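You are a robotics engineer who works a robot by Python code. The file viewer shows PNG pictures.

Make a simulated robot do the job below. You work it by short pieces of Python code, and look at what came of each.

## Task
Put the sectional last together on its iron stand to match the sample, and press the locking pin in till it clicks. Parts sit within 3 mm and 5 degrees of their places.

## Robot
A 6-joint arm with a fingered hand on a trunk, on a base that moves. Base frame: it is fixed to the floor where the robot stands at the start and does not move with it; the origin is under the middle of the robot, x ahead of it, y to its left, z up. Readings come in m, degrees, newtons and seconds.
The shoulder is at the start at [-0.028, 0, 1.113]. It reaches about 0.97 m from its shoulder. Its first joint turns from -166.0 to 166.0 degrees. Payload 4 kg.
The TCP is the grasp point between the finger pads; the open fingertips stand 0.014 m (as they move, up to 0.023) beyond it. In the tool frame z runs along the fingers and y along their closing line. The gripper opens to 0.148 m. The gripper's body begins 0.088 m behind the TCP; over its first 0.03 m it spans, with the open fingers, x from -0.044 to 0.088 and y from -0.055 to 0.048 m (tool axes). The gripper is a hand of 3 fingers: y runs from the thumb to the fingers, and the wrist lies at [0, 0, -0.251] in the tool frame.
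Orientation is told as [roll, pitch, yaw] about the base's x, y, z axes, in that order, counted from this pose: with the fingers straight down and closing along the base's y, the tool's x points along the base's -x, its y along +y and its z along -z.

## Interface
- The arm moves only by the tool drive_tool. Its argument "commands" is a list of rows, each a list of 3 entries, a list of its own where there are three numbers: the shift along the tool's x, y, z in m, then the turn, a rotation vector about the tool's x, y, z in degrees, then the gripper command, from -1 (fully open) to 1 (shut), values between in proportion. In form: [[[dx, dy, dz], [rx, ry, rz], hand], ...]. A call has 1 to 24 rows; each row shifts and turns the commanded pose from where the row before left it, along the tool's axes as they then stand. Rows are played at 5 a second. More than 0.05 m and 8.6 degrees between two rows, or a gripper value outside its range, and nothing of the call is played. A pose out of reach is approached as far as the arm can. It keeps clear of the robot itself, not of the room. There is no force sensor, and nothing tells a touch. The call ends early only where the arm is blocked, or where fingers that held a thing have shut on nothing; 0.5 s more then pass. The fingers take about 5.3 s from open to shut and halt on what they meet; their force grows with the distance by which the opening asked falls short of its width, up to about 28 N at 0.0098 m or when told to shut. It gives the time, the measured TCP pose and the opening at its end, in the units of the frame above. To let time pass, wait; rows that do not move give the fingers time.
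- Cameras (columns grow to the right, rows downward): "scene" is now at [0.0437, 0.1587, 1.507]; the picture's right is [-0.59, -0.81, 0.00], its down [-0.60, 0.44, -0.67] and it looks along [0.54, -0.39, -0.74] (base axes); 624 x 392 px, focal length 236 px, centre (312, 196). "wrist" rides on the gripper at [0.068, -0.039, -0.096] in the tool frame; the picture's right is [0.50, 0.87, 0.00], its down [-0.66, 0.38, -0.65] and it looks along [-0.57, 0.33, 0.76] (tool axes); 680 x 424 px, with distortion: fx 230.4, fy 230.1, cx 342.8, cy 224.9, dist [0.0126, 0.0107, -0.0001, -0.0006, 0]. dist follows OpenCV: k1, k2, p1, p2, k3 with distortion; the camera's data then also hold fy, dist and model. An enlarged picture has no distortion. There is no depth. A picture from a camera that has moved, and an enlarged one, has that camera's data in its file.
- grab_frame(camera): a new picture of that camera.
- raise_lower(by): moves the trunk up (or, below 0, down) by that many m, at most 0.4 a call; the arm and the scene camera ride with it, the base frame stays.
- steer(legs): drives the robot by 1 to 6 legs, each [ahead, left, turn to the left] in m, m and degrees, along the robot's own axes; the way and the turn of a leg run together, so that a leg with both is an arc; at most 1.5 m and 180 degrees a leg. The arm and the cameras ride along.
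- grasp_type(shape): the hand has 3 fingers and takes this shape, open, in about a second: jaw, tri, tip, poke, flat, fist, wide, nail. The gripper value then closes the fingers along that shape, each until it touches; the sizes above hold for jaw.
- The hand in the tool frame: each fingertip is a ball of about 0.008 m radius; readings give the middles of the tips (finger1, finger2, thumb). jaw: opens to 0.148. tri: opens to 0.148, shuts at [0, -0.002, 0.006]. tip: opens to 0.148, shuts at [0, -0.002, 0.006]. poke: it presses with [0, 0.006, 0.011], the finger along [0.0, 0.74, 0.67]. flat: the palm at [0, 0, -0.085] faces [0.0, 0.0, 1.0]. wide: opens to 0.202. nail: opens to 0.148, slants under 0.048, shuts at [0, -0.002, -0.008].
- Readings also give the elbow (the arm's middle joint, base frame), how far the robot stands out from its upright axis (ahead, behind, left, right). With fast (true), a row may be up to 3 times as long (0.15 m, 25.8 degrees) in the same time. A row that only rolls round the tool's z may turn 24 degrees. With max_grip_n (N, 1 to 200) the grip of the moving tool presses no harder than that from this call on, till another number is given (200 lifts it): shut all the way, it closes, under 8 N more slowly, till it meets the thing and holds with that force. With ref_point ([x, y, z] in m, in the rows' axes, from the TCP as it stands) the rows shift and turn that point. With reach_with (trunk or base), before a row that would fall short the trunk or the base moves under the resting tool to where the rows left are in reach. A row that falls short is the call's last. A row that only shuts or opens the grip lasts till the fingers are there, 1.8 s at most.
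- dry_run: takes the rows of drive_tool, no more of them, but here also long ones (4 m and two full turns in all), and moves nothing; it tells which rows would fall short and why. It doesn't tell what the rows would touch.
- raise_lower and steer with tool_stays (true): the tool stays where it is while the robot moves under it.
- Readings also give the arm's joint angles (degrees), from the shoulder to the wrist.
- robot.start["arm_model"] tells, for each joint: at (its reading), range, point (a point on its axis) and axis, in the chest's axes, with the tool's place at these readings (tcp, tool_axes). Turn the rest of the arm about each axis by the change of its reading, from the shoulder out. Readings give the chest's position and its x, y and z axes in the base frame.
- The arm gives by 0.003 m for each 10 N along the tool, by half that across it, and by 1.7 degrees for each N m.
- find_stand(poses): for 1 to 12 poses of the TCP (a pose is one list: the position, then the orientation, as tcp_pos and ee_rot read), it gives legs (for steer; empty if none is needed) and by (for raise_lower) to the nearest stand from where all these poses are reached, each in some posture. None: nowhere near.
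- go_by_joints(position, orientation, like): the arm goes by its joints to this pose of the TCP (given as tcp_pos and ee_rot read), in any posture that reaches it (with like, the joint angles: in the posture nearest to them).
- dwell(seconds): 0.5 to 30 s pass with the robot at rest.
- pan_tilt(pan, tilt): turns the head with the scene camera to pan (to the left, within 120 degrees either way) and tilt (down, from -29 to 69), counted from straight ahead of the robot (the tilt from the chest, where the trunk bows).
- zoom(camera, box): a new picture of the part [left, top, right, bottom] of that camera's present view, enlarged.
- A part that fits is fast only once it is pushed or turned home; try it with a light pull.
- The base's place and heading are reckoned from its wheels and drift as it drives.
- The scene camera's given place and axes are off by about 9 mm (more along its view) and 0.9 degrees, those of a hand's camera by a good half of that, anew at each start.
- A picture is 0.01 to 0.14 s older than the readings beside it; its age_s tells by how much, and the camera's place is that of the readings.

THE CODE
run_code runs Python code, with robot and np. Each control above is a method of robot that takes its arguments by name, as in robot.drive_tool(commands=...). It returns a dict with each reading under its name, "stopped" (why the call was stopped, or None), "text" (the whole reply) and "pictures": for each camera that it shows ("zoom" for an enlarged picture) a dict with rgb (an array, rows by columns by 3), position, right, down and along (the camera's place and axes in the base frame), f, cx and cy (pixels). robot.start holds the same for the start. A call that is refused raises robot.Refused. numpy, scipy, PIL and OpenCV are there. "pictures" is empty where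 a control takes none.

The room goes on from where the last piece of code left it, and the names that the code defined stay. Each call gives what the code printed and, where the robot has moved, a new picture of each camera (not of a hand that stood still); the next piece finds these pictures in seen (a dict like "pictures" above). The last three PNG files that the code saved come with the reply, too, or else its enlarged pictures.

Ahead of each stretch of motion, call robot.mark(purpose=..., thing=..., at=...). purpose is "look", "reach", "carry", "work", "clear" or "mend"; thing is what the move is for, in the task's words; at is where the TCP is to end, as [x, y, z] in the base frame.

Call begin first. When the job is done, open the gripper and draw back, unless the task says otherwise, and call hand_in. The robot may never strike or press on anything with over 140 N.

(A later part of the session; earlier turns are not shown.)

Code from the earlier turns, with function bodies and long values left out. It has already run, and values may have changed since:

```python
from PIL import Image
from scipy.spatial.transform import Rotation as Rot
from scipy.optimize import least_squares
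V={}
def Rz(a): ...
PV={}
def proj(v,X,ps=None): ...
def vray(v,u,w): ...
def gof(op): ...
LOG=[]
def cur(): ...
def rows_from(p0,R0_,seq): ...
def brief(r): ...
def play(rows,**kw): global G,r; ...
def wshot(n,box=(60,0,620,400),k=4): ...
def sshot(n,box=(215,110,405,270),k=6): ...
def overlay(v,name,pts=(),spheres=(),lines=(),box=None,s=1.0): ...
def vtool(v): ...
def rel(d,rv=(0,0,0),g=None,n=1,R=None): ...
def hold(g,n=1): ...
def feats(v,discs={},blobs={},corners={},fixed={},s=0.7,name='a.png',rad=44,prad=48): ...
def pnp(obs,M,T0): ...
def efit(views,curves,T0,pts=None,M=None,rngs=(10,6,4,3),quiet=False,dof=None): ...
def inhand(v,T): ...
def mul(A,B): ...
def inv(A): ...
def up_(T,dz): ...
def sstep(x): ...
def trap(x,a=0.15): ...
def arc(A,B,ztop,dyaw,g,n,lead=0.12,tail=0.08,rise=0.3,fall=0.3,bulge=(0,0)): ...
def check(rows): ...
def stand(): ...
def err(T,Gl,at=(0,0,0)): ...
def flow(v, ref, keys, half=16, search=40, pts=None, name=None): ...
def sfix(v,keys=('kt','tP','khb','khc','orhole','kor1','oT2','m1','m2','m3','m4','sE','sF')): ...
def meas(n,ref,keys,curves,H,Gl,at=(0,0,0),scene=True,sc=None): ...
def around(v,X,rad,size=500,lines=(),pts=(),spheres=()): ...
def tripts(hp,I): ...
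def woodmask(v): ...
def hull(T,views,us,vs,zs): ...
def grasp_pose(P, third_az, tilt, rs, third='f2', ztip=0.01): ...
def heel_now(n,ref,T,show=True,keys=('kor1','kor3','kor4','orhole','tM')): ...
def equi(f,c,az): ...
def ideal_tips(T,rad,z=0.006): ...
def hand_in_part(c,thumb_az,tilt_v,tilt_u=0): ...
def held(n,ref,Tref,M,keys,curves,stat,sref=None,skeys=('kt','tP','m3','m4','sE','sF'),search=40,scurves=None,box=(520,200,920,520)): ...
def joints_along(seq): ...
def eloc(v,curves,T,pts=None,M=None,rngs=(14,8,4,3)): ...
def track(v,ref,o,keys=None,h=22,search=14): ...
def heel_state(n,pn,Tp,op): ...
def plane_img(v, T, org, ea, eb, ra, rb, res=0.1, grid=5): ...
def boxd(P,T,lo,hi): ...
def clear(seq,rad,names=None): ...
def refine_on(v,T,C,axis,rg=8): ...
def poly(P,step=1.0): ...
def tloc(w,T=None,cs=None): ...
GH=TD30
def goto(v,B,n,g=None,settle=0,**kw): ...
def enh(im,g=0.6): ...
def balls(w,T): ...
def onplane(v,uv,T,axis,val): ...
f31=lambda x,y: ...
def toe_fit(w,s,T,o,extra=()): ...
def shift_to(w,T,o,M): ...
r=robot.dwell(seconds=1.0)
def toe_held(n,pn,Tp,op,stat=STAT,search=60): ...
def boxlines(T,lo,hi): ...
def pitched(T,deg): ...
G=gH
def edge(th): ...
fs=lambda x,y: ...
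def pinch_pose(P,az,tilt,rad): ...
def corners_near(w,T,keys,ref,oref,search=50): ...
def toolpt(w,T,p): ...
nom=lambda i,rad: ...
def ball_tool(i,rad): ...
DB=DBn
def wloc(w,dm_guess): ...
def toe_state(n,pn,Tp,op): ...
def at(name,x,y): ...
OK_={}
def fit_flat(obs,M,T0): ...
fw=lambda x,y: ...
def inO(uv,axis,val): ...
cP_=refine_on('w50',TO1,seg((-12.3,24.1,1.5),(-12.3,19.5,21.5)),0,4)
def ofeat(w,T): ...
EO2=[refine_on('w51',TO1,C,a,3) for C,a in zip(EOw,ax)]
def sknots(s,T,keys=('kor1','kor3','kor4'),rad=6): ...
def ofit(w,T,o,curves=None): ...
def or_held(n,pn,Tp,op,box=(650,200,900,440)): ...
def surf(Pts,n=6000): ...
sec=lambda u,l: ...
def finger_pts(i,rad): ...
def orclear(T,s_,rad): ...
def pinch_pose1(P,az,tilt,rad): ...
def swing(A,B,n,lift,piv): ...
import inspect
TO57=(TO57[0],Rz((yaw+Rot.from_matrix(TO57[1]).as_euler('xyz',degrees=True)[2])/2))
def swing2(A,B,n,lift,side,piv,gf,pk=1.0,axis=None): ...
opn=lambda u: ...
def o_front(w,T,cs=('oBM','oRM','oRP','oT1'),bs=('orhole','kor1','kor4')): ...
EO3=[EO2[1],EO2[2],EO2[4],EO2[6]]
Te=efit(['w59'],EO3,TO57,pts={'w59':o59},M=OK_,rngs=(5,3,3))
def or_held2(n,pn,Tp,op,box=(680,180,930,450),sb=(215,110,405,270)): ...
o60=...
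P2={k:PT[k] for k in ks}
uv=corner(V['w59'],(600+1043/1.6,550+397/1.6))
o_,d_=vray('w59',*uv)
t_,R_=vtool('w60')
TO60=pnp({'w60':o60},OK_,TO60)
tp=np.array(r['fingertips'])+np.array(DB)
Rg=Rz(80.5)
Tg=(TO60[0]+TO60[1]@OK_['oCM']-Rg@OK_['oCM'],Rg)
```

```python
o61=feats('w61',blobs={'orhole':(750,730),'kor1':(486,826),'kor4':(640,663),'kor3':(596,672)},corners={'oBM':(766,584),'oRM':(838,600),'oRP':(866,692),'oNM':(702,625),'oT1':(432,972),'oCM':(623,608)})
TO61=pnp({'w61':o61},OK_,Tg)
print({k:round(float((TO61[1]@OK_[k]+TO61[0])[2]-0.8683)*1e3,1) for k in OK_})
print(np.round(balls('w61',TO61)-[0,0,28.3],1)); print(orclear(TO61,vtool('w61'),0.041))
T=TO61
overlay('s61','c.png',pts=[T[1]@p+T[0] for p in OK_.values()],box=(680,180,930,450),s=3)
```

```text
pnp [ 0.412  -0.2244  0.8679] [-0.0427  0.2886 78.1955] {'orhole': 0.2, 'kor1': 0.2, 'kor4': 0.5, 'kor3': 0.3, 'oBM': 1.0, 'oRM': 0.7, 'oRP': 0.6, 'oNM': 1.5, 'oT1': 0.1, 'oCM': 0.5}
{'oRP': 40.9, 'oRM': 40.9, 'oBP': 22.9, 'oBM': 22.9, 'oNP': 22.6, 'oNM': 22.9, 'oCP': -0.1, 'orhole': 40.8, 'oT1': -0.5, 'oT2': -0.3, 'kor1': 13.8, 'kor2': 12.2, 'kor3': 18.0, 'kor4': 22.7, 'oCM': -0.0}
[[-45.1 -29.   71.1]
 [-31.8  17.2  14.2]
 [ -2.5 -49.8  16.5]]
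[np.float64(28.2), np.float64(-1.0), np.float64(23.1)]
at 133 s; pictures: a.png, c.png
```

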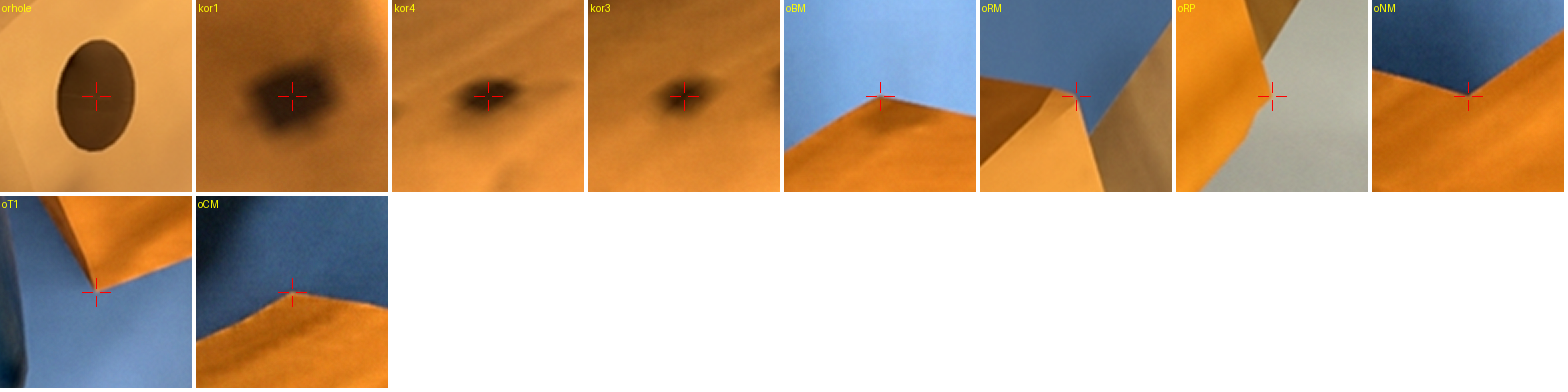

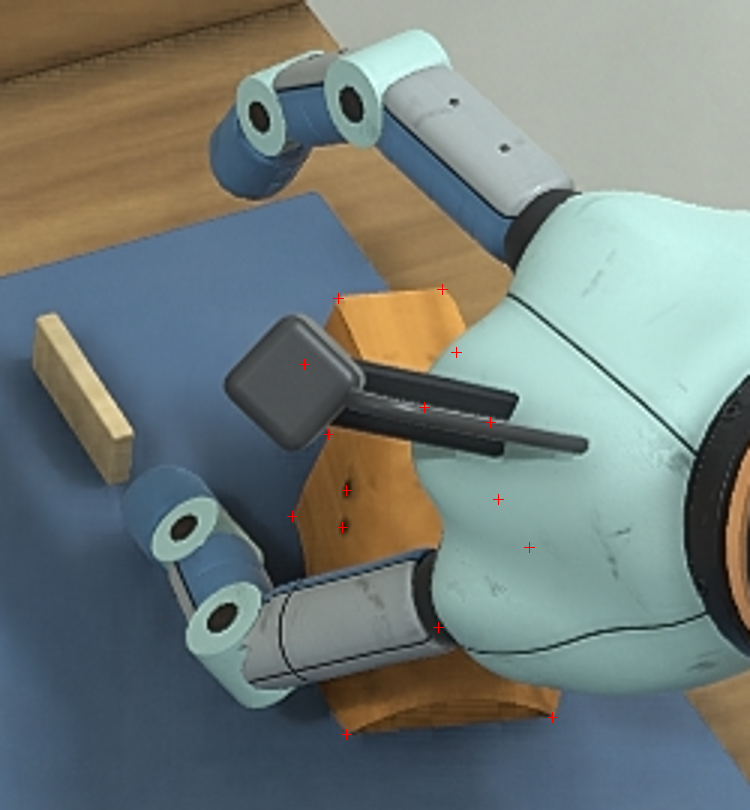

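```python
PV['w61'][2]+=0.0004; TO61=(TO61[0]+[0,0,0.0004],Rz(78.2))
HO=pinch_pose1([-0.0177,0.0017,0.0236],184,62,0.0272); GO=mul(TO61,HO); A=vtool('w61'); U,Vv=TO61[1][:,0],TO61[1][:,1]
piv=ball_tool(1,0.041); n=9; seq=[]; rads=[]
rv=Rot.from_matrix(GO[1]@A[1].T).as_rotvec(); a,b=A[0]+A[1]@piv,GO[0]+GO[1]@piv; dl=TO61[1].T@(b-a); print(dl*1e3)
for u in np.arange(1,n+1)/n:
    s_=float(trap(u)); Q_=Rot.from_rotvec(rv*s_).as_matrix()@A[1]
    p=a+TO61[1]@(dl*[float(sstep((u-0.2)/0.8)),float(trap(u/0.75)),float(sstep((u-0.35)/0.65))])
    op=0.066-(0.066-0.046)*max(0,(u-0.55)/0.45); rads.append(op/2+0.008); seq.append((p-Q_@piv,Q_,gof(op)))
print(np.array([orclear(TO61,s_,ra) for s_,ra in zip(seq,rads)]).T); Q=joints_along(seq); print(np.round(Q[:,:7]))
PO=mul(GH,HO); dy=(-176.22-78.2)%360; print(dy)
cs=arc(GO,up_(PO,0.032),1.0,dy,0,24,lead=0.15,rise=0.35); Q=joints_along(seq+cs); print(np.round(Q[9:,:7]))
rows=rows_from(*A,seq); check(rows); print(robot.dry_run(commands=rows)['text'])
```

```text
[14.4791 22.5044  1.9536]
[[27.4 26.3 25.4 24.7 24.5 22.  19.7 17.6 15.3]
 [-1.   0.4  2.9  5.8  8.7  9.2  7.3  5.   2.7]
 [22.  19.7 17.3 14.6 11.7  7.2  5.1  3.9  2.4]]
min [  21.1   38.3    0.   111.1  131.7   46.6 -110.5    0. ] max [ 27.17   40.872   0.    117.455 163.318  49.084 -98.785   0.   ] end [  21.1   38.3    0.   117.5  163.3   46.6 -110.5    0. ]
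[[  27.   41.    0.  111.  132.   49.  -99.]
 [  27.   41.    0.  112.  135.   48. -100.]
 [  26.   40.    0.  113.  140.   48. -102.]
 [  25.   40.    0.  114.  144.   48. -103.]
 [  25.   39.    0.  115.  148.   47. -105.]
 [  24.   39.    0.  116.  152.   47. -106.]
 [  23.   39.    0.  117.  157.   47. -108.]
 [  22.   38.    0.  117.  162.   47. -110.]
 [  21.   38.    0.  117.  163.   47. -111.]]
105.57999999999998
min [   7.2   23.6    0.   106.8   63.9   41.2 -110.5    0. ] max [ 27.17   40.872   0.    123.898 163.318  74.569 -85.985   0.   ] end [  7.2  32.6   0.  106.8  63.9  74.4 -86.6   0. ]
[[  21.   38.    0.  118.  163.   46. -110.]
 [  21.   36.    0.  118.  163.   45. -110.]
 [  21.   34.    0.  118.  162.   44. -109.]
 [  21.   32.    0.  119.  161.   42. -108.]
 [  22.   30.    0.  120.  157.   41. -106.]
 [  23.   27.    0.  121.  149.   41. -102.]
 [  24.   25.    0.  123.  139.   43.  -98.]
 [  25.   24.    0.  124.  130.   45.  -95.]
 [  25.   24.    0.  124.  122.   48.  -93.]
 [  25.   24.    0.  124.  115.   51.  -91.]
 [  25.   24.    0.  123.  108.   54.  -90.]
 [  25.   24.    0.  123.  102.   56.  -89.]
 [  24.   25.    0.  122.   96.   59.  -89.]
 [  23.   25.    0.  120.   91.   61.  -88.]
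 [  22.   26.    0.  119.   86.   63.  -88.]
 [  20.   26.    0.  117.   81.   66.  -87.]
 [  18.   27.    0.  115.   77.   68.  -87.]
 [  15.   28.    0.  113.   73.   70.  -86.]
 [  12.   29.    0.  111.   70.   72.  -86.]
 [  10.   31.    0.  109.   66.   73.  -86.]
 [   8.   32.    0.  107.   64.   74.  -86.]
 [   7.   32.    0.  107.   64.   75.  -86.]
 [   7.   32.    0.  107.   64.   74.  -87.]
 [   7.   33.    0.  107.   64.   74.  -87.]]
9 rows; max step 0.0038005436007207414 max turn 2.6403850562230757
every row is in reach
fingertips at the last pose, as now bent (base frame): [[0.404, -0.267, 0.945], [0.373, -0.234, 0.889], [0.443, -0.242, 0.891]]
at 133 s; pictures: scene, wrist
```

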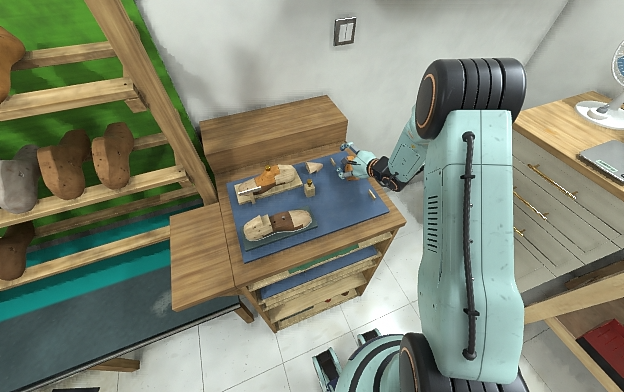

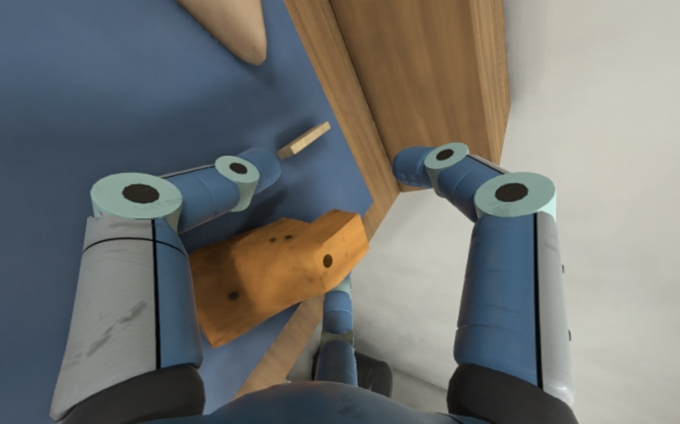

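```python
c=TO61[0]+TO61[1]@[0.025,0,0]; TO61r=(c+Rz(2.5)@(TO61[0]-c),Rz(2.5)@TO61[1]); GO=mul(TO61r,HO)
seq=[]; rads=[]
rv=Rot.from_matrix(GO[1]@A[1].T).as_rotvec(); a,b=A[0]+A[1]@piv,GO[0]+GO[1]@piv; dl=TO61[1].T@(b-a)
for u in np.arange(1,n+1)/n:
    s_=float(trap(u)); Q_=Rot.from_rotvec(rv*s_).as_matrix()@A[1]
    p=a+TO61[1]@(dl*[float(sstep((u-0.2)/0.8)),float(trap(u/0.75)),float(sstep((u-0.35)/0.65))])
    op=0.066-(0.066-0.049)*max(0,(u-0.55)/0.45); rads.append(op/2+0.008); seq.append((p-Q_@piv,Q_,gof(op)))
print(np.array([orclear(TO61,s_,ra) for s_,ra in zip(seq,rads)]).T)
robot.mark(purpose='mend',thing='orange instep piece of the last',at=[float(a) for a in GO[0]])
play(rows_from(*A,seq)+hold(gof(0.049),2))
wshot('w62'); PV['w62']=PV['w61'].copy()
o62=o_front('w62',TO61); Tp=pnp({'w62':o62},OK_,TO61); Te=efit(['w62'],EO3,Tp,pts={'w62':o62},M=OK_,rngs=(5,3,3))
def show_balls(w,T,rads=(0.0272,0.0253)):
    t_,R_=vtool(w)
    for rad in rads: print(rad,[np.round(T[1].T@(t_+R_@ball_tool(i,rad)-T[0])*1e3,1).tolist() for i in range(3)])
show_balls('w62',Te); show_balls('w62',Tp)
print('wanted',[np.round(TO61[1].T@(GO[0]+GO[1]@ball_tool(i,0.0272)-TO61[0])*1e3,1).tolist() for i in range(3)])
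```

```text
[[27.5 26.4 25.4 24.7 24.3 22.3 20.4 18.7 16.7]
 [-1.   0.2  2.3  4.9  7.5  8.1  6.6  4.4  2.3]
 [22.1 19.9 17.7 15.2 12.6  8.6  7.   6.1  4.8]]
t 135.3 tcp [0.4086, -0.2427, 0.9103] [42.7, 50.8, 136.1] open 0.0495 stopped None 
 tips [[0.0279, 0.0167, 0.0047], [-0.0287, 0.0158, 0.0052], [0.0001, -0.032, 0.0056]] radii [32.5 32.8 32. ] 
 q [21.9, 38.4, 0.0, 116.9, 159.1, 47.0, -108.8] chest [0.5705, 0.4172, 1.1176] {"joints allow a turn about the tool's z of": [280.0, -60.0]}
pnp [ 0.4123 -0.2243  0.8685] [ 0.0497  0.0505 80.4143] {'orhole': 0.3, 'kor1': 0.3, 'kor4': 0.4, 'oBM': 0.9, 'oRM': 0.8, 'oRP': 1.3, 'oT1': 0.2}
efit [ 0.4123 -0.2243  0.8685] [ 0.0532 -0.0077 80.3718] n 95 inl 83 med 0.19
0.0272 [[-39.0, 0.7, 60.2], [-19.9, 26.4, 22.8], [-16.2, -23.3, 22.9]]
0.0253 [[-38.1, 0.7, 58.5], [-20.2, 24.8, 23.7], [-16.8, -21.6, 23.7]]
0.0272 [[-39.0, 0.7, 60.2], [-19.9, 26.5, 22.8], [-16.2, -23.2, 22.9]]
0.0253 [[-38.2, 0.8, 58.5], [-20.2, 24.8, 23.7], [-16.8, -21.6, 23.7]]
wanted [[-38.8, -2.0, 60.8], [-20.6, 24.6, 23.6], [-14.9, -24.9, 23.6]]
at 135 s; pictures: scene, wrist, a.png
```

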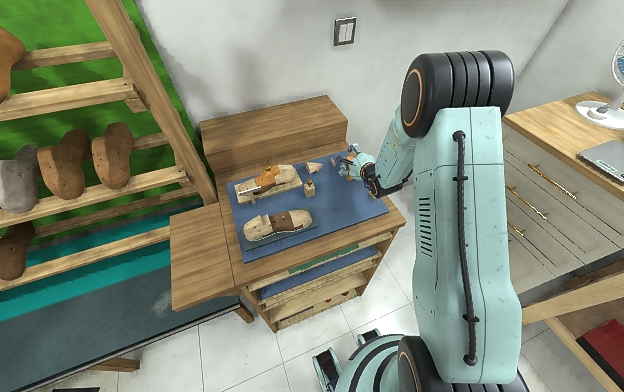

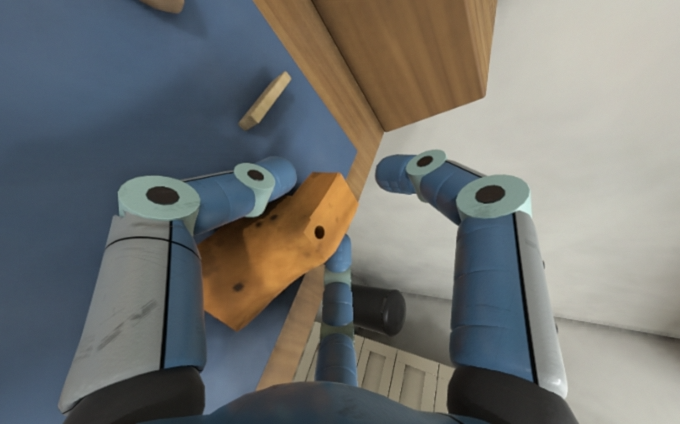

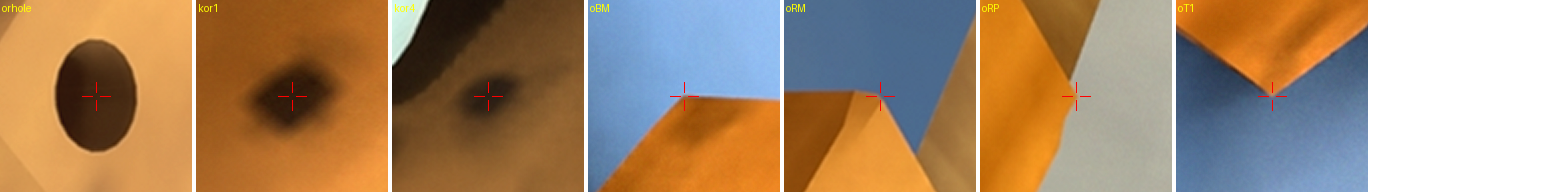

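```python
sshot('s62'); sfix('s62',('m3','m4','sE','sF'))
o=flow('w62','w61',list(P2),pts=P2); print(o.keys())
f=lambda x:np.concatenate([proj('w62',P2[k]+x)-o[k] for k in o]); s=least_squares(f,np.zeros(3),x_scale=1e-3); print(s.x*1e3,np.round(s.fun,1))
ims=[]
for w,s_,bx,T in (('w57','s57',(720,250,870,400),TO57),('w62','s62',(730,200,930,400),Te)):
    t_,R_=vtool(w); rad=np.hypot(*np.array(V[w]['st']['fingertips'])[:,:2].T).mean(); sp=[(t_+R_@ball_tool(i,rad),0.0088) for i in range(3)]
    ims.append(overlay(w,'b.png',spheres=sp,box=(700,550,1500,1200),s=1.0)); ims.append(overlay(s_,'b.png',spheres=sp,pts=[T[1]@p+T[0] for p in OK_.values()],box=bx,s=650/(bx[3]-bx[1])))
W=Image.new('RGB',(1450,1300)); W.paste(ims[0],(0,0)); W.paste(ims[1],(800,0)); W.paste(ims[2],(0,650)); W.paste(ims[3],(800,650)); W.save('b.png')
```

```text
s62 loc [-0.101  -0.0012 -0.027 ] [-0.0003  0.0242  0.0297] {'m3': 0.4, 'm4': 0.3, 'sE': 0.1, 'sF': 0.0}
dict_keys(['slA', 'slB', 'slC', 'mc'])
[-0.563   0.0542  0.7388] [ 0.2  1.2 -0.1  0.1 -0.4 -1.2  0.3 -0.2]
at 135 s; pictures: b.png
```

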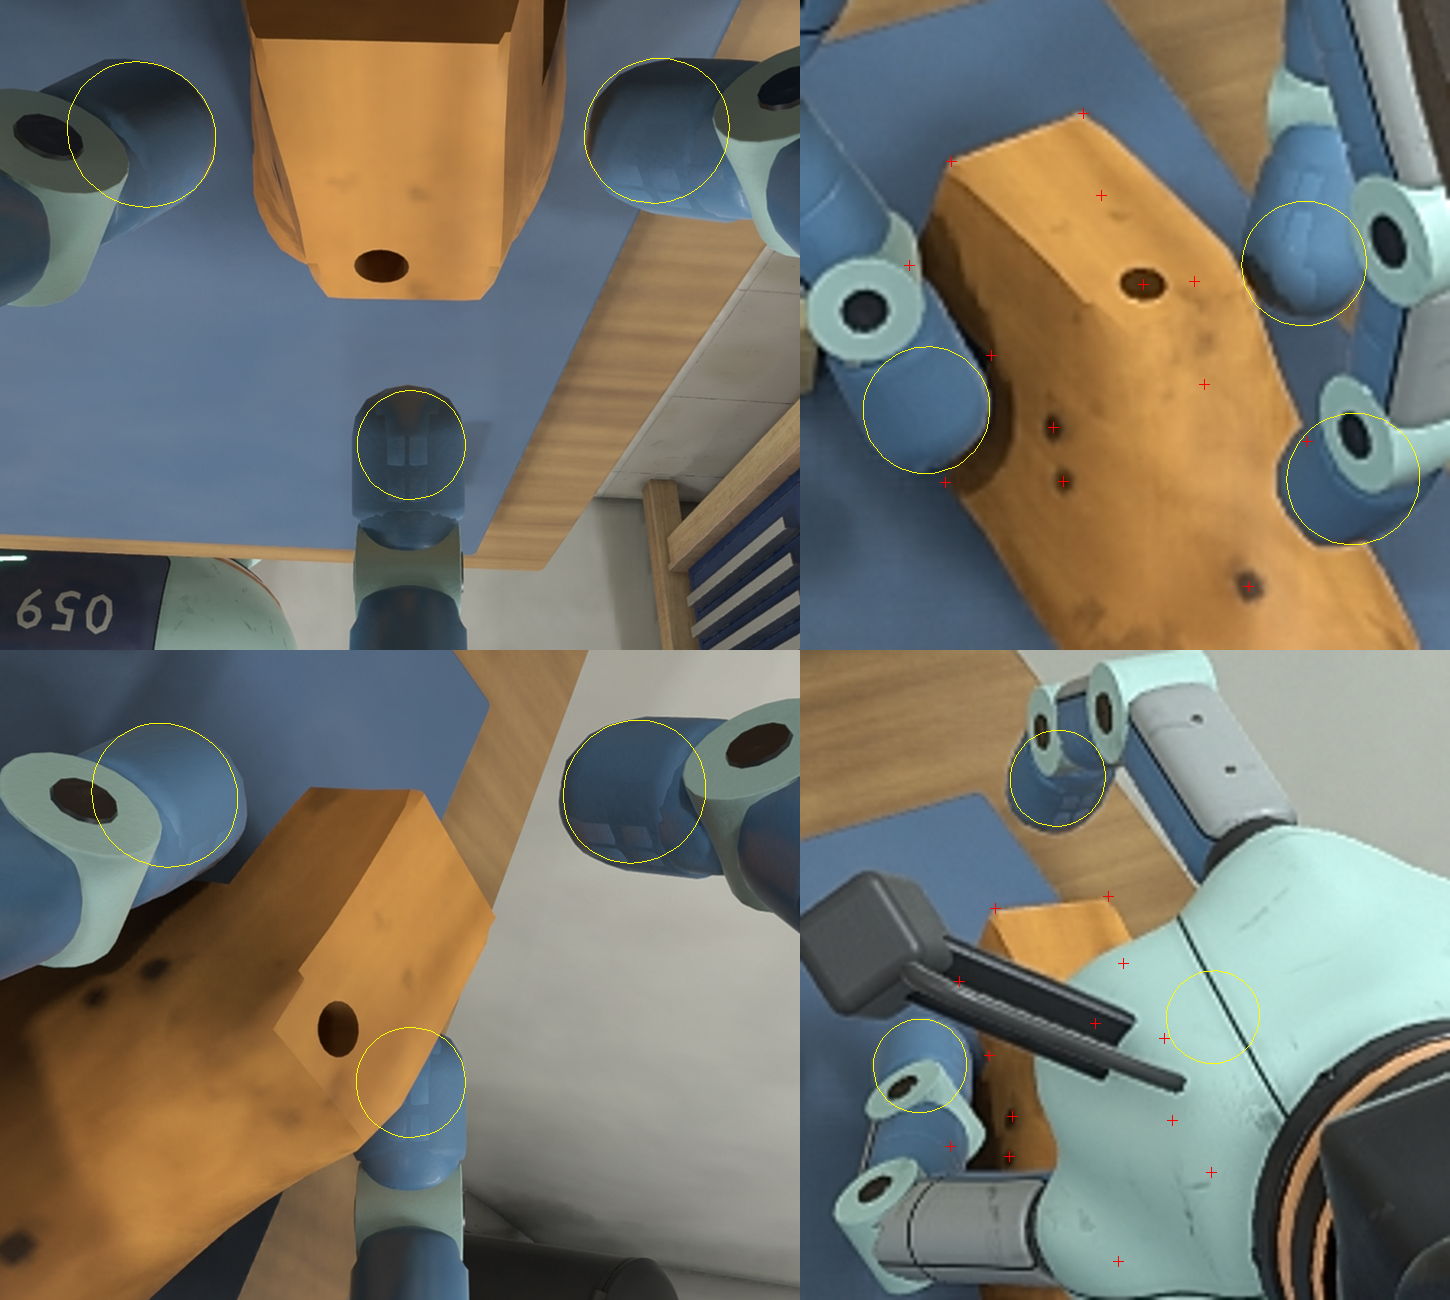

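```python
PV['w62'][:3]-=s.x; TO62=(Te[0]-s.x,Te[1])
play(rel([0,0,0.0007])+hold(G,1))
wshot('w63'); PV['w63']=PV['w62'].copy()
o63=track('w63','w62',o62,search=30); Tp=pnp({'w63':o63},OK_,TO62); TO63=efit(['w63'],EO3,Tp,pts={'w63':o63},M=OK_,rngs=(5,3,3))
show_balls('w63',TO63); inhand('w63',TO63);
```

```text
t 135.8 tcp [0.4099, -0.2436, 0.9129] [42.7, 50.8, 136.1] open 0.05 stopped None 
 tips [[0.0279, 0.0167, 0.0047], [-0.0287, 0.0158, 0.0052], [0.0001, -0.032, 0.0056]] radii [32.5 32.8 32. ] 
 q [21.8, 38.2, 0.0, 116.9, 159.2, 46.9, -108.9] chest [0.5705, 0.4173, 1.1176] {"joints allow a turn about the tool's z of": [280.0, -60.0]}
{'orhole': [-2.3, 6.7], 'kor1': [0.6, 4.6], 'kor4': [-0.6, 7.2], 'oBM': [-2.1, 7.6], 'oRM': [-2.8, 7.8], 'oRP': [-3.1, 6.6], 'oT1': [0.5, 2.8]}
pnp [ 0.4119 -0.2246  0.8673] [ 0.1119  0.174  80.4537] {'orhole': 0.3, 'kor1': 0.2, 'kor4': 0.3, 'oBM': 0.8, 'oRM': 0.9, 'oRP': 1.0, 'oT1': 0.2}
efit [ 0.4119 -0.2246  0.8673] [ 0.1216  0.145  80.4297] n 95 inl 83 med 0.17
0.0272 [[-39.2, -0.2, 61.2], [-20.1, 25.5, 23.8], [-16.4, -24.2, 23.9]]
0.0253 [[-38.3, -0.2, 59.5], [-20.3, 23.9, 24.7], [-17.0, -22.6, 24.7]]
in hand [-36.2054 -23.7232   4.5525] [ 10.672  -61.8223 -41.0229]
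at 136 s; pictures: scene, wrist, 1756_zoom.png, 1757_zoom.png, 1758_zoom.png
```

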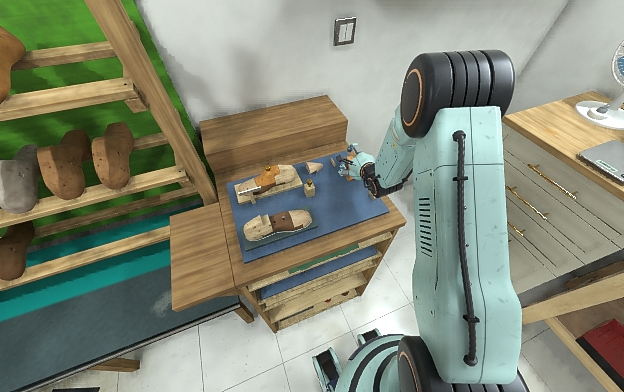

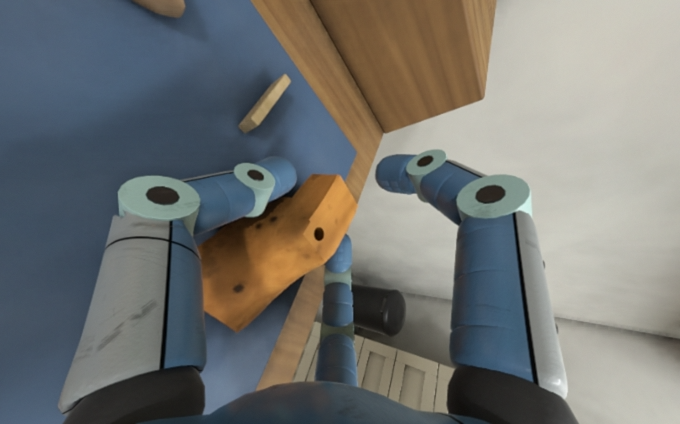

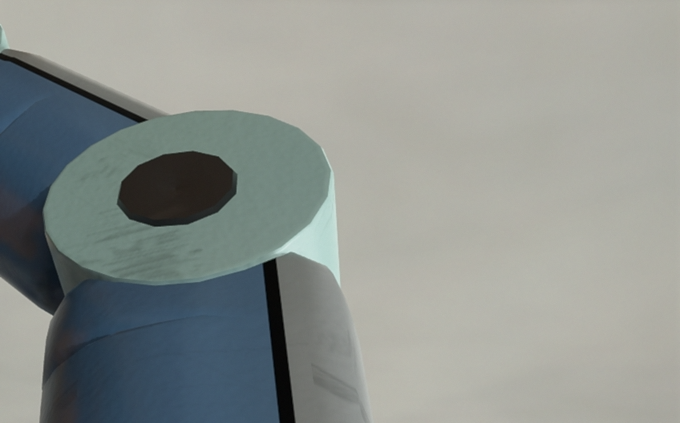

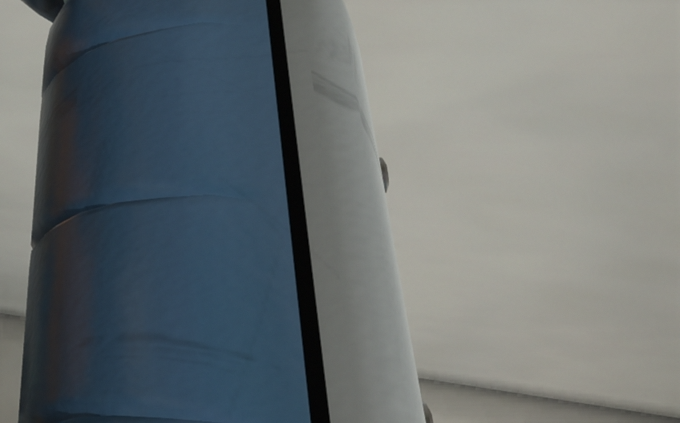

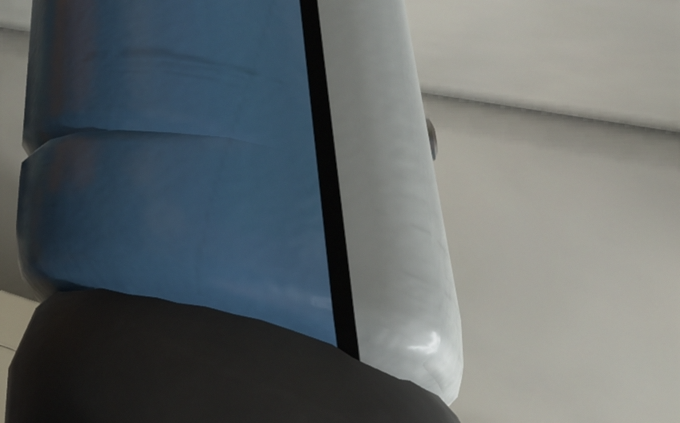

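```python
PV['w63'][:3]+=TO62[0]-TO63[0]; TO63=(TO62[0].copy(),TO63[1])
play(hold(gof(0.031),8),max_grip_n=7.5)
o63.pop('kor4',None)
TO64,o64=or_held2(64,63,TO63,o63); err(TO64,TO63)
print({k:round(float((TO64[1]@OK_[k]+TO64[0])[2]-0.8683)*1e3,1) for k in ('oCP','oCM','oT1','oT2')})
```

```text
t 138.4 tcp [0.4098, -0.2437, 0.9129] [42.7, 50.8, 136.1] open 0.0335 stopped None 
 tips [[0.013, 0.0068, 0.0028], [-0.0208, 0.0147, 0.0047], [-0.0002, -0.0241, 0.0063]] radii [14.7 25.5 24.1] 
 q [21.8, 38.2, 0.0, 116.9, 159.2, 46.9, -108.9] chest [0.5704, 0.4172, 1.1176] {"joints allow a turn about the tool's z of": [280.0, -60.0]}
s64 loc [-0.0821 -0.0113 -0.0379] [0.0006 0.0199 0.0317] {'m3': 0.4, 'm4': 0.3, 'sE': 0.1, 'sF': 0.1}
{'orhole': [3.8, -3.5], 'kor1': [9.8, -1.2], 'oBM': [1.8, -5.0], 'oRM': [-0.1, -5.4], 'oRP': [-17.0, 40.6], 'oT1': [12.2, -4.7]}
pnp [ 0.4124 -0.2253  0.8677] [-0.0979  0.0784 81.4806] {'orhole': 0.5, 'kor1': 0.4, 'oBM': 2.2, 'oRM': 1.9, 'oRP': 49.1, 'oT1': 0.9}
efit [ 0.4125 -0.2253  0.8678] [ 0.0489  0.1042 81.592 ] n 87 inl 75 med 0.18
in hand [-36.1124 -23.3858   5.2605] [  8.4873 -62.0675 -38.643 ]
[[-29.7   0.1  51.7]
 [-18.9  25.3  27.2]
 [-17.2 -21.3  25. ]]
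offset mm [-0.4101 -0.8744  0.0163] deg [ 0.029  -0.0782  1.1625]
{'oCP': -0.2, 'oCM': -0.2, 'oT1': -0.5, 'oT2': -0.3}
at 138 s; pictures: scene, wrist, b.png, c.png
```

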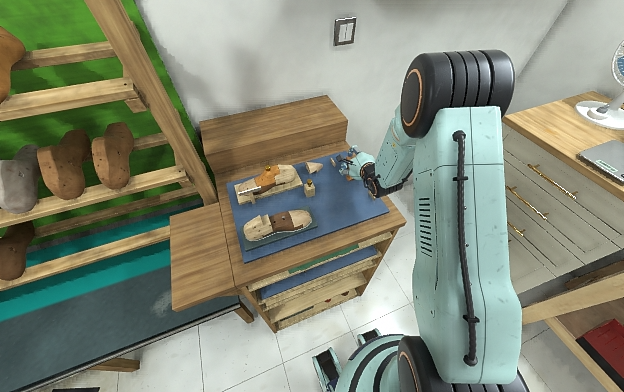

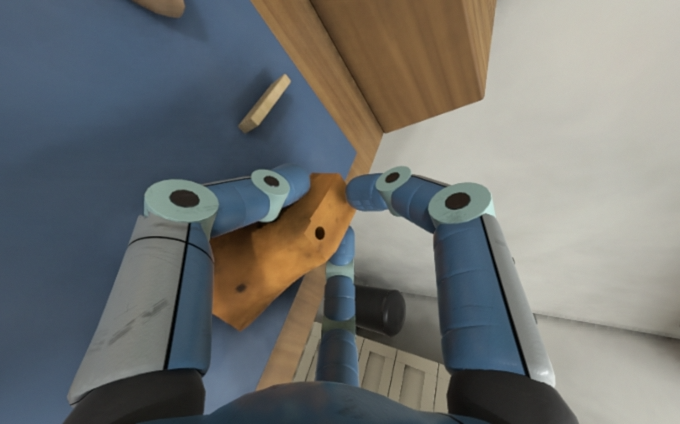

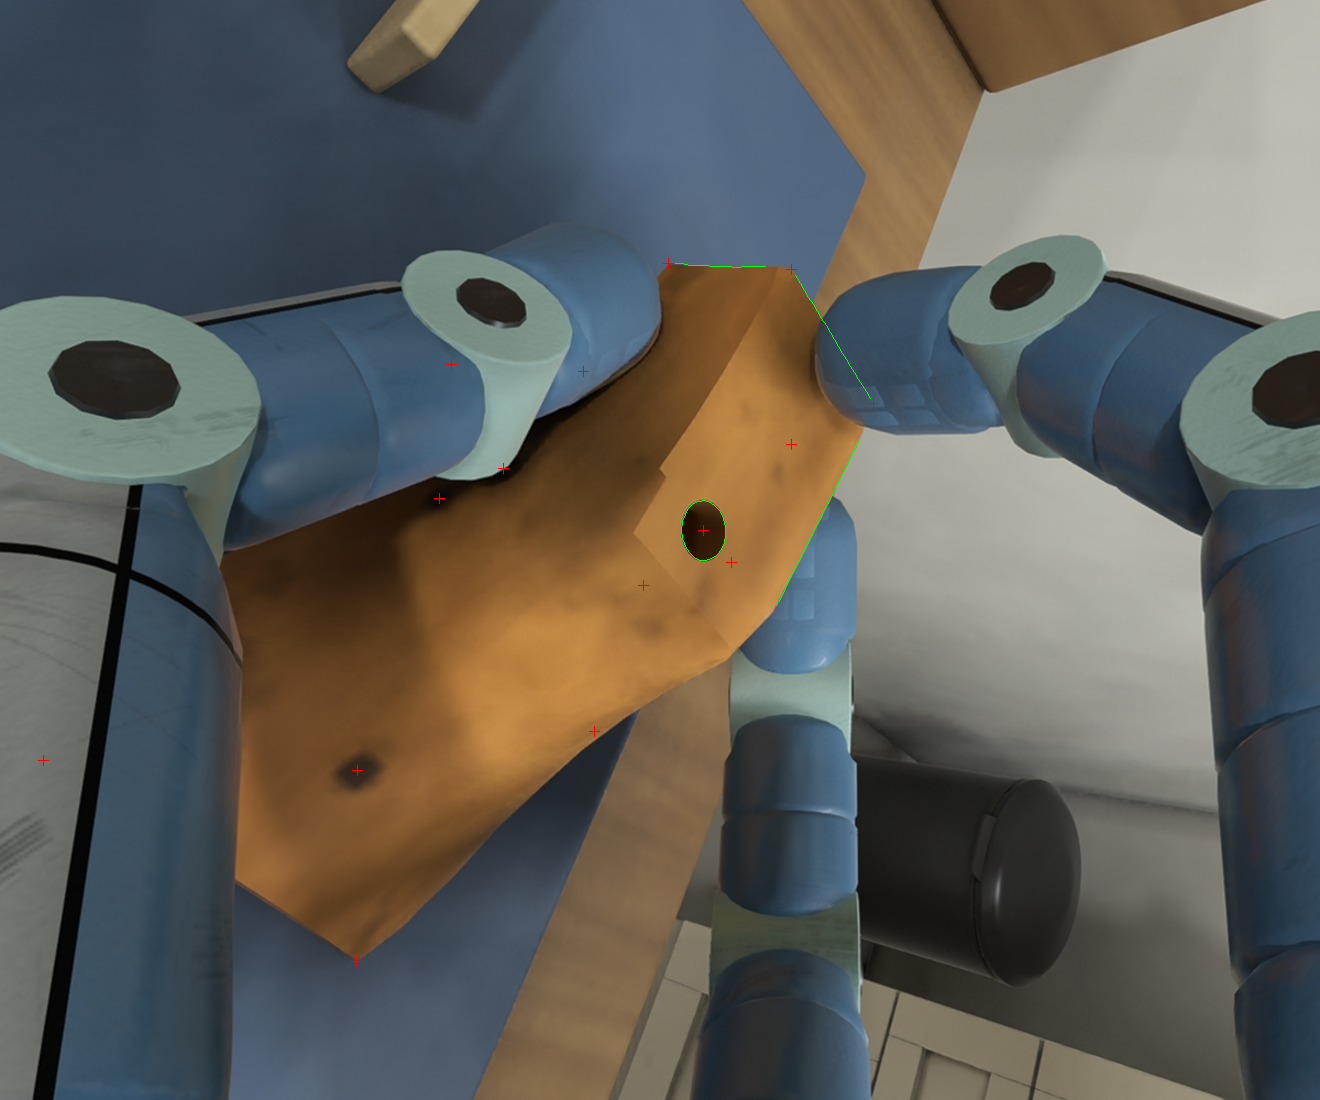

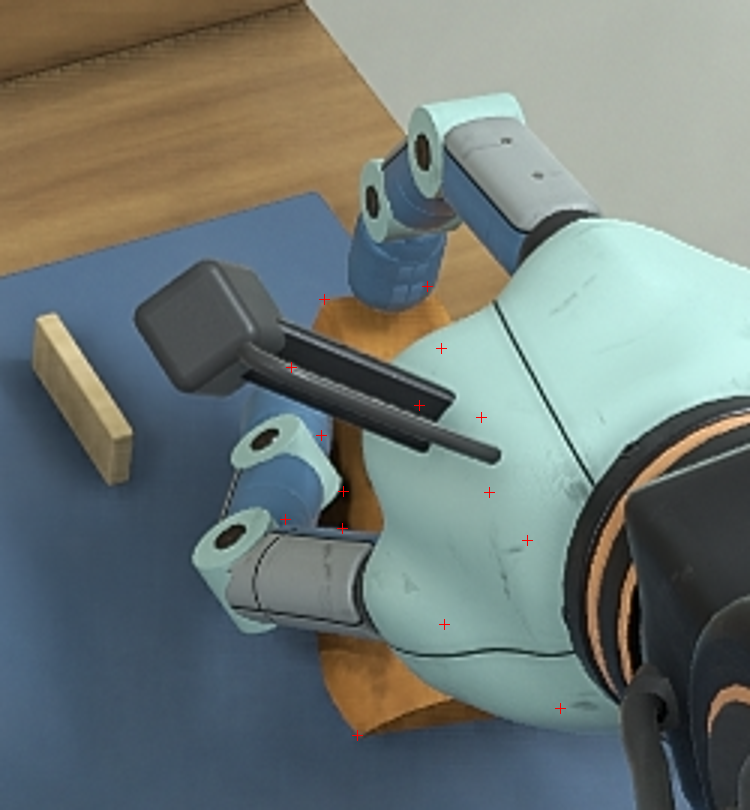

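```python
PO=mul(GH,mul(inv(TO64),vtool('w64')))
robot.mark(purpose='carry',thing='orange instep piece of the last',at=[float(a) for a in PO[0]])
play(rel([0,0,0.006],n=3))
o64.pop('oRP',None); EO3=[EO2[1][:6],EO2[2],EO2[4],EO2[6][5:]]
TO65,o65=or_held2(65,64,TO64,o64); err(TO65,TO64); print('own axes',np.degrees(Rot.from_matrix(TO64[1].T@TO65[1]).as_rotvec()))
print({k:round(float((TO65[1]@OK_[k]+TO65[0])[2]-0.8683)*1e3,1) for k in ('oCP','oCM','oT1','oT2')})
o=flow('w65','w63',list(P2),pts=P2); print(o.keys())
f=lambda x:np.concatenate([proj('w65',P2[k]+x)-o[k] for k in o]); s=least_squares(f,np.zeros(3),x_scale=1e-3); print(s.x*1e3,np.round(s.fun,1))
```

```text
t 139.3 tcp [0.4106, -0.2433, 0.9173] [42.7, 50.9, 136.1] open 0.0335 stopped None 
 tips [[0.013, 0.0068, 0.0028], [-0.0211, 0.0132, 0.0053], [-0.0002, -0.0241, 0.0063]] radii [14.7 24.9 24.1] 
 q [21.8, 37.3, 0.0, 117.1, 158.9, 46.3, -108.5] chest [0.5705, 0.4173, 1.1176] {"joints allow a turn about the tool's z of": [280.0, -60.0]}
s65 loc [-0.0896 -0.0185 -0.0443] [0.0007 0.0205 0.0299] {'m3': 0.4, 'm4': 0.3, 'sE': 0.1, 'sF': 0.1}
{'orhole': [-21.2, 7.2], 'kor1': [-20.6, -17.2], 'oBM': [0.0, -1.2], 'oRM': [-8.3, 3.3], 'oT1': [-19.7, -29.2]}
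pnp [ 0.414  -0.2279  0.8735] [-0.2906  4.541  80.9343] {'orhole': 1.7, 'kor1': 0.5, 'oBM': 1.6, 'oRM': 4.3, 'oT1': 0.6}
efit [ 0.4141 -0.2279  0.8737] [-0.5827  4.5905 80.9091] n 73 inl 64 med 0.14
in hand [-36.7651 -24.386    8.0236] [  7.9015 -57.3971 -38.5622]
[[-32.    0.   51.5]
 [-19.5  24.4  27. ]
 [-17.2 -21.   25.7]]
offset mm [ 1.6263 -2.5927  5.9528] deg [-4.5302  0.0585 -0.6567]
own axes [-0.6033  4.4895 -0.6616]
{'oCP': 6.5, 'oCM': 6.9, 'oT1': 1.4, 'oT2': 2.0}
dict_keys(['slA', 'slB', 'slC', 'dcy', 'mc'])
[ 1.1737 -0.6529  1.5924] [-1.2  0.1 -0.5  0.4  0.4 -0.1  0.7 -0.2  0.9 -0.4]
at 139 s; pictures: scene, wrist, b.png, c.png
```

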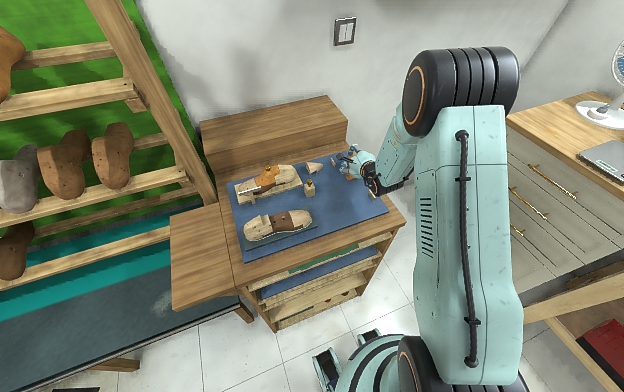

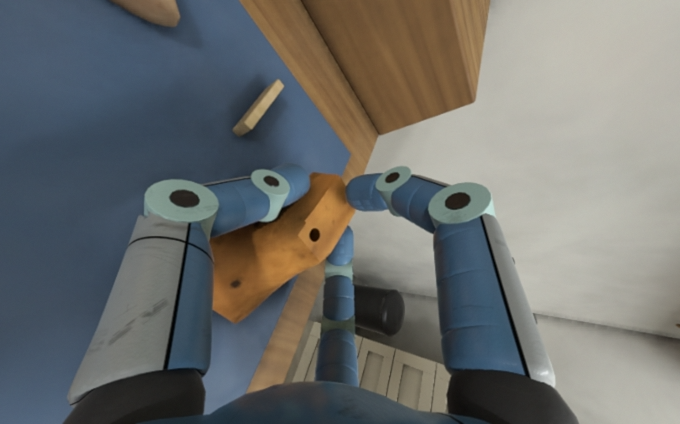

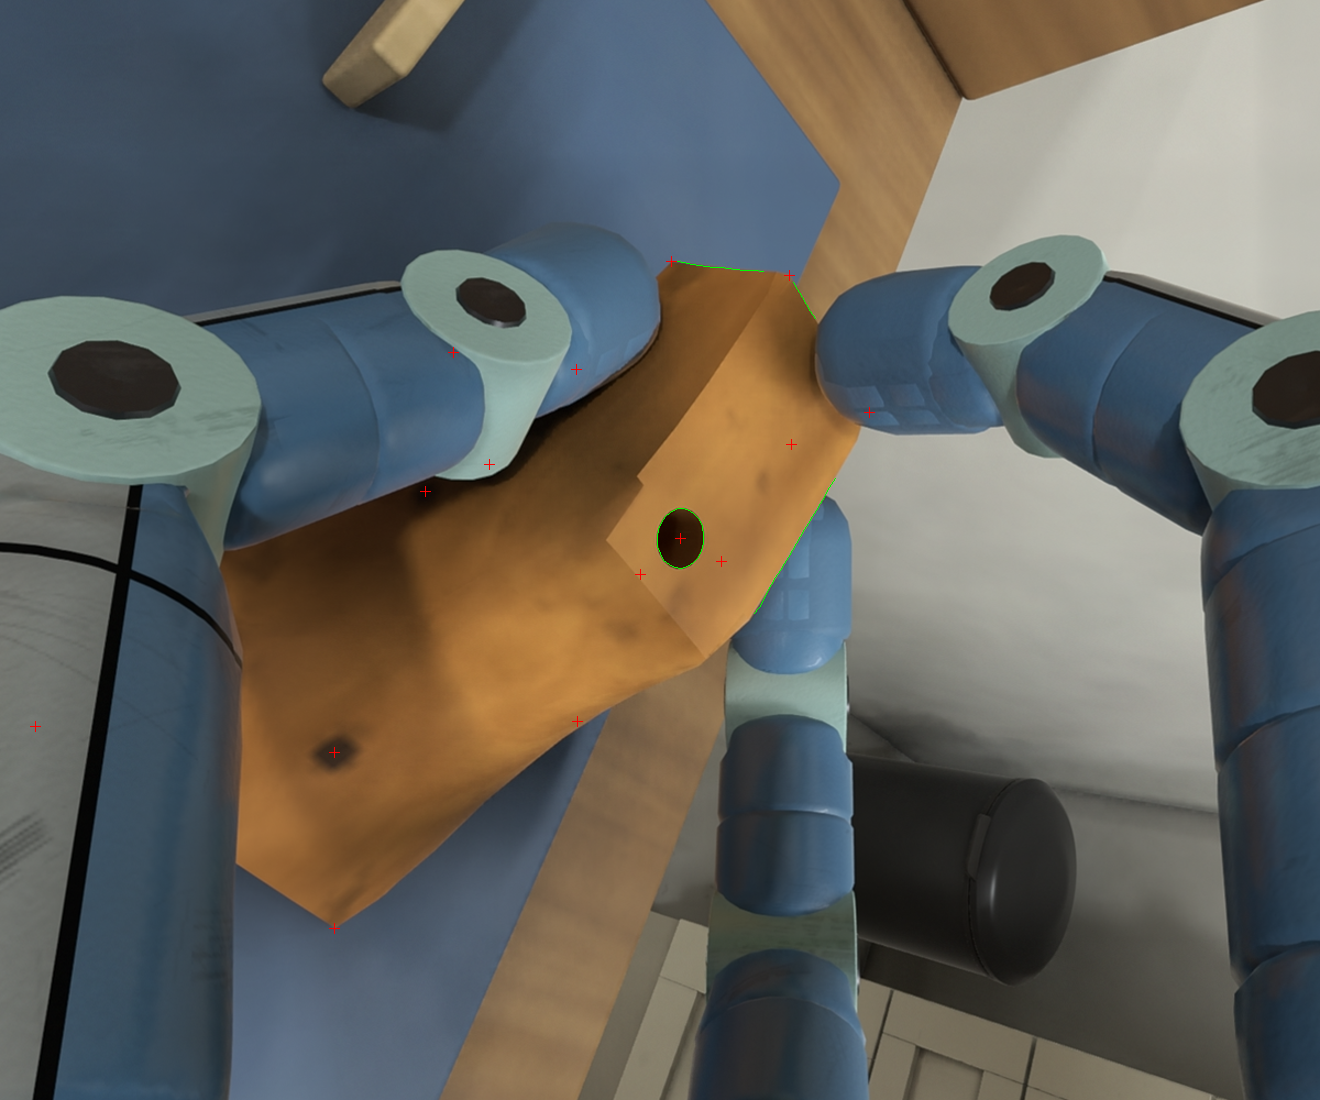

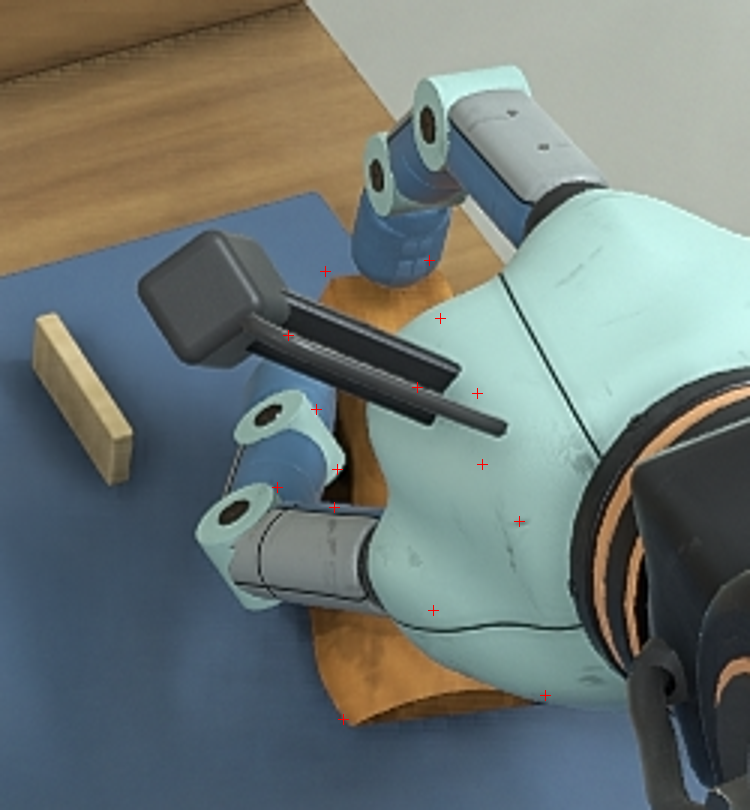

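```python
PV['w65'][:3]-=s.x; TO65=(TO65[0]-s.x,TO65[1]); err(vtool('w65'),vtool('w64'))
H4=inhand('w64',TO64); H5=inhand('w65',TO65)
for p in ([-17,-15,24],[-19,18,25]):
    p=np.array(p)*1e-3; print(p,H4[1].T@((H5[0]+H5[1]@p)-(H4[0]+H4[1]@p))*1e3)
ims=[]
for w in ('w64','w65'):
    t_,R_=vtool(w); tp=np.array(V[w]['st']['fingertips'])+np.array(DB)
    ims.append(overlay(w,'b.png',spheres=[(t_+R_@p,0.0088) for p in tp],box=(820,620,1330,1100),s=1.55))
W=Image.new('RGB',(1580,744)); W.paste(ims[0],(0,0)); W.paste(ims[1],(790,0)); W.save('b.png')
print(np.round(EO2[3]*1e3,1).tolist()); print(np.round(EO2[4]*1e3,1).tolist())
```

```text
offset mm [-0.0551 -0.0332  6.5374] deg [ 0.124  -0.1092 -0.032 ]
in hand [-36.1124 -23.3858   5.2605] [  8.4873 -62.0675 -38.643 ]
in hand [-36.7651 -24.386    8.0236] [  7.9015 -57.3971 -38.5622]
[-0.017 -0.015  0.024] [-0.0737 -0.3102 -0.7831]
[-0.019  0.018  0.025] [ 0.3615 -0.2825 -0.9363]
[[-33.6, 16.6, 24.3], [-33.6, 16.1, 25.3], [-33.6, 15.8, 26.4], [-33.6, 15.4, 27.6], [-33.6, 15.1, 28.7], [-33.6, 14.8, 29.9], [-33.6, 14.5, 31.0], [-33.6, 14.2, 32.1], [-33.6, 13.9, 33.3], [-33.6, 13.6, 34.6], [-33.6, 13.3, 35.9], [-33.6, 13.0, 37.3]]
[[-33.6, -15.4, 24.2], [-33.6, -15.1, 25.4], [-33.6, -14.6, 26.4], [-33.6, -14.3, 27.6], [-33.6, -13.9, 28.7], [-33.6, -13.6, 29.9], [-33.6, -13.3, 31.0], [-33.6, -13.0, 32.1], [-33.6, -12.7, 33.3], [-33.6, -12.4, 34.7], [-33.6, -12.0, 36.2], [-33.6, -11.7, 37.6]]
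at 139 s; pictures: b.png
```

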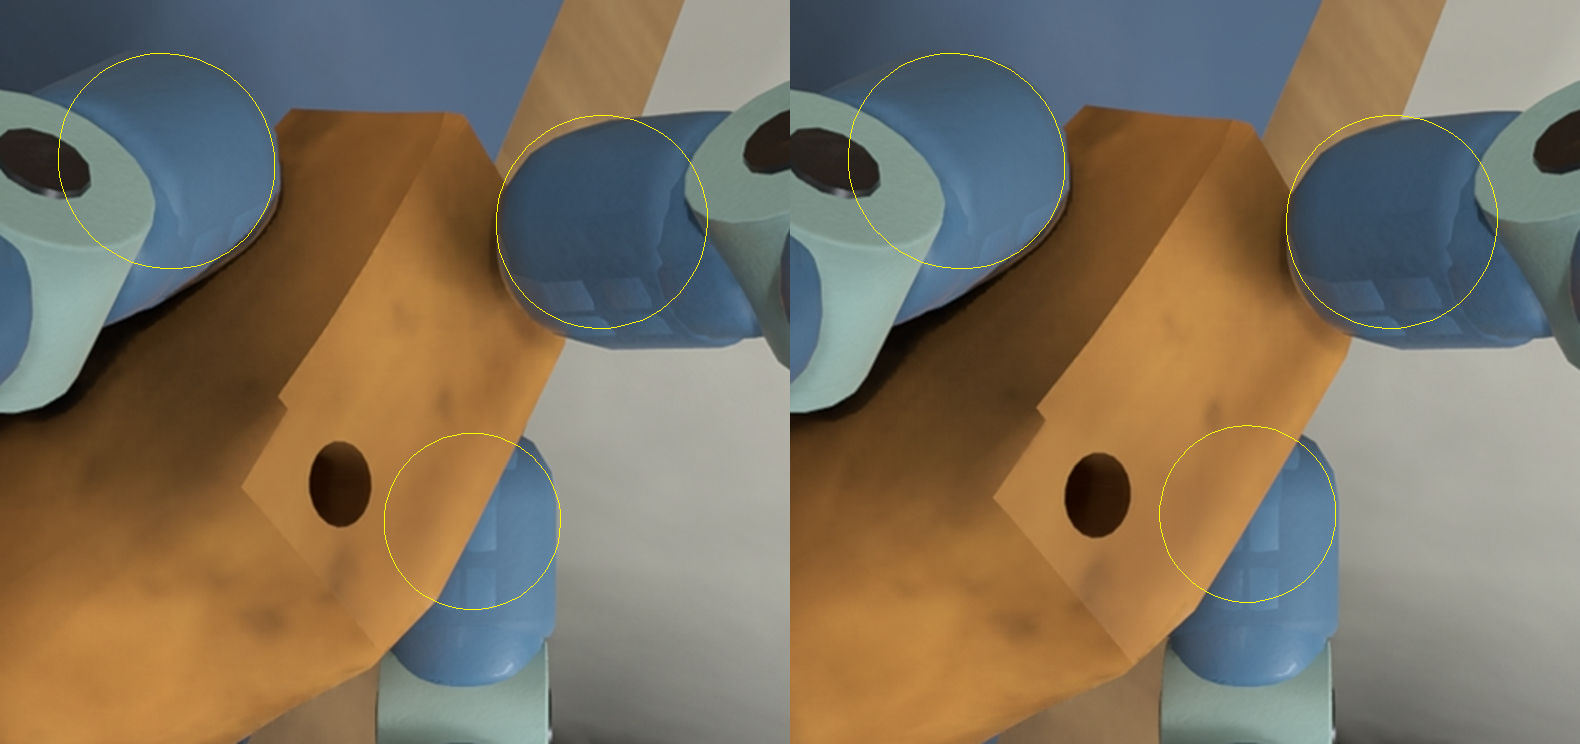

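```python
r=robot.dwell(seconds=1.0); brief(r)
TO66,o66=or_held2(66,65,TO65,o65); err(TO66,TO65)
print({k:round(float((TO66[1]@OK_[k]+TO66[0])[2]-0.8683)*1e3,1) for k in ('oCP','oCM','oT1','oT2')})
```

```text
t 140.3 tcp [0.4105, -0.2433, 0.917] [42.7, 50.8, 136.1] open 0.0352 stopped None 
 tips [[0.013, 0.0068, 0.0028], [-0.0211, 0.0132, 0.0053], [-0.0006, -0.0242, 0.0048]] radii [14.7 24.9 24.2] 
 q [21.8, 37.3, 0.0, 117.1, 158.9, 46.3, -108.5] chest [0.5705, 0.4172, 1.1176] {}
s66 loc [-0.1048 -0.012  -0.0254] [-0.0025  0.0243  0.031 ] {'m3': 0.4, 'm4': 0.3, 'sE': 0.1, 'sF': 0.0}
{'orhole': [3.8, 6.5], 'kor1': [1.9, 8.7], 'oBM': [-1.0, 2.1], 'oRM': [-0.1, 3.8], 'oT1': [-0.4, 6.1]}
pnp [ 0.4132 -0.2265  0.872 ] [-1.6703  3.8756 81.6086] {'orhole': 1.6, 'kor1': 0.5, 'oBM': 2.0, 'oRM': 5.4, 'oT1': 0.8}
efit [ 0.4133 -0.2265  0.872 ] [-2.0198  3.8369 81.6108] n 73 inl 67 med 0.16
in hand [-36.7677 -24.7772   7.1887] [  5.4811 -58.2186 -37.452 ]
[[-32.2  -0.6  51.7]
 [-19.7  24.2  27.6]
 [-16.4 -21.   25.6]]
offset mm [ 0.4212  0.7477 -0.1132] deg [ 0.527  -1.5311  0.8073]
{'oCP': 4.0, 'oCM': 5.6, 'oT1': -0.2, 'oT2': 1.5}
at 140 s; pictures: scene, wrist, b.png, c.png
```

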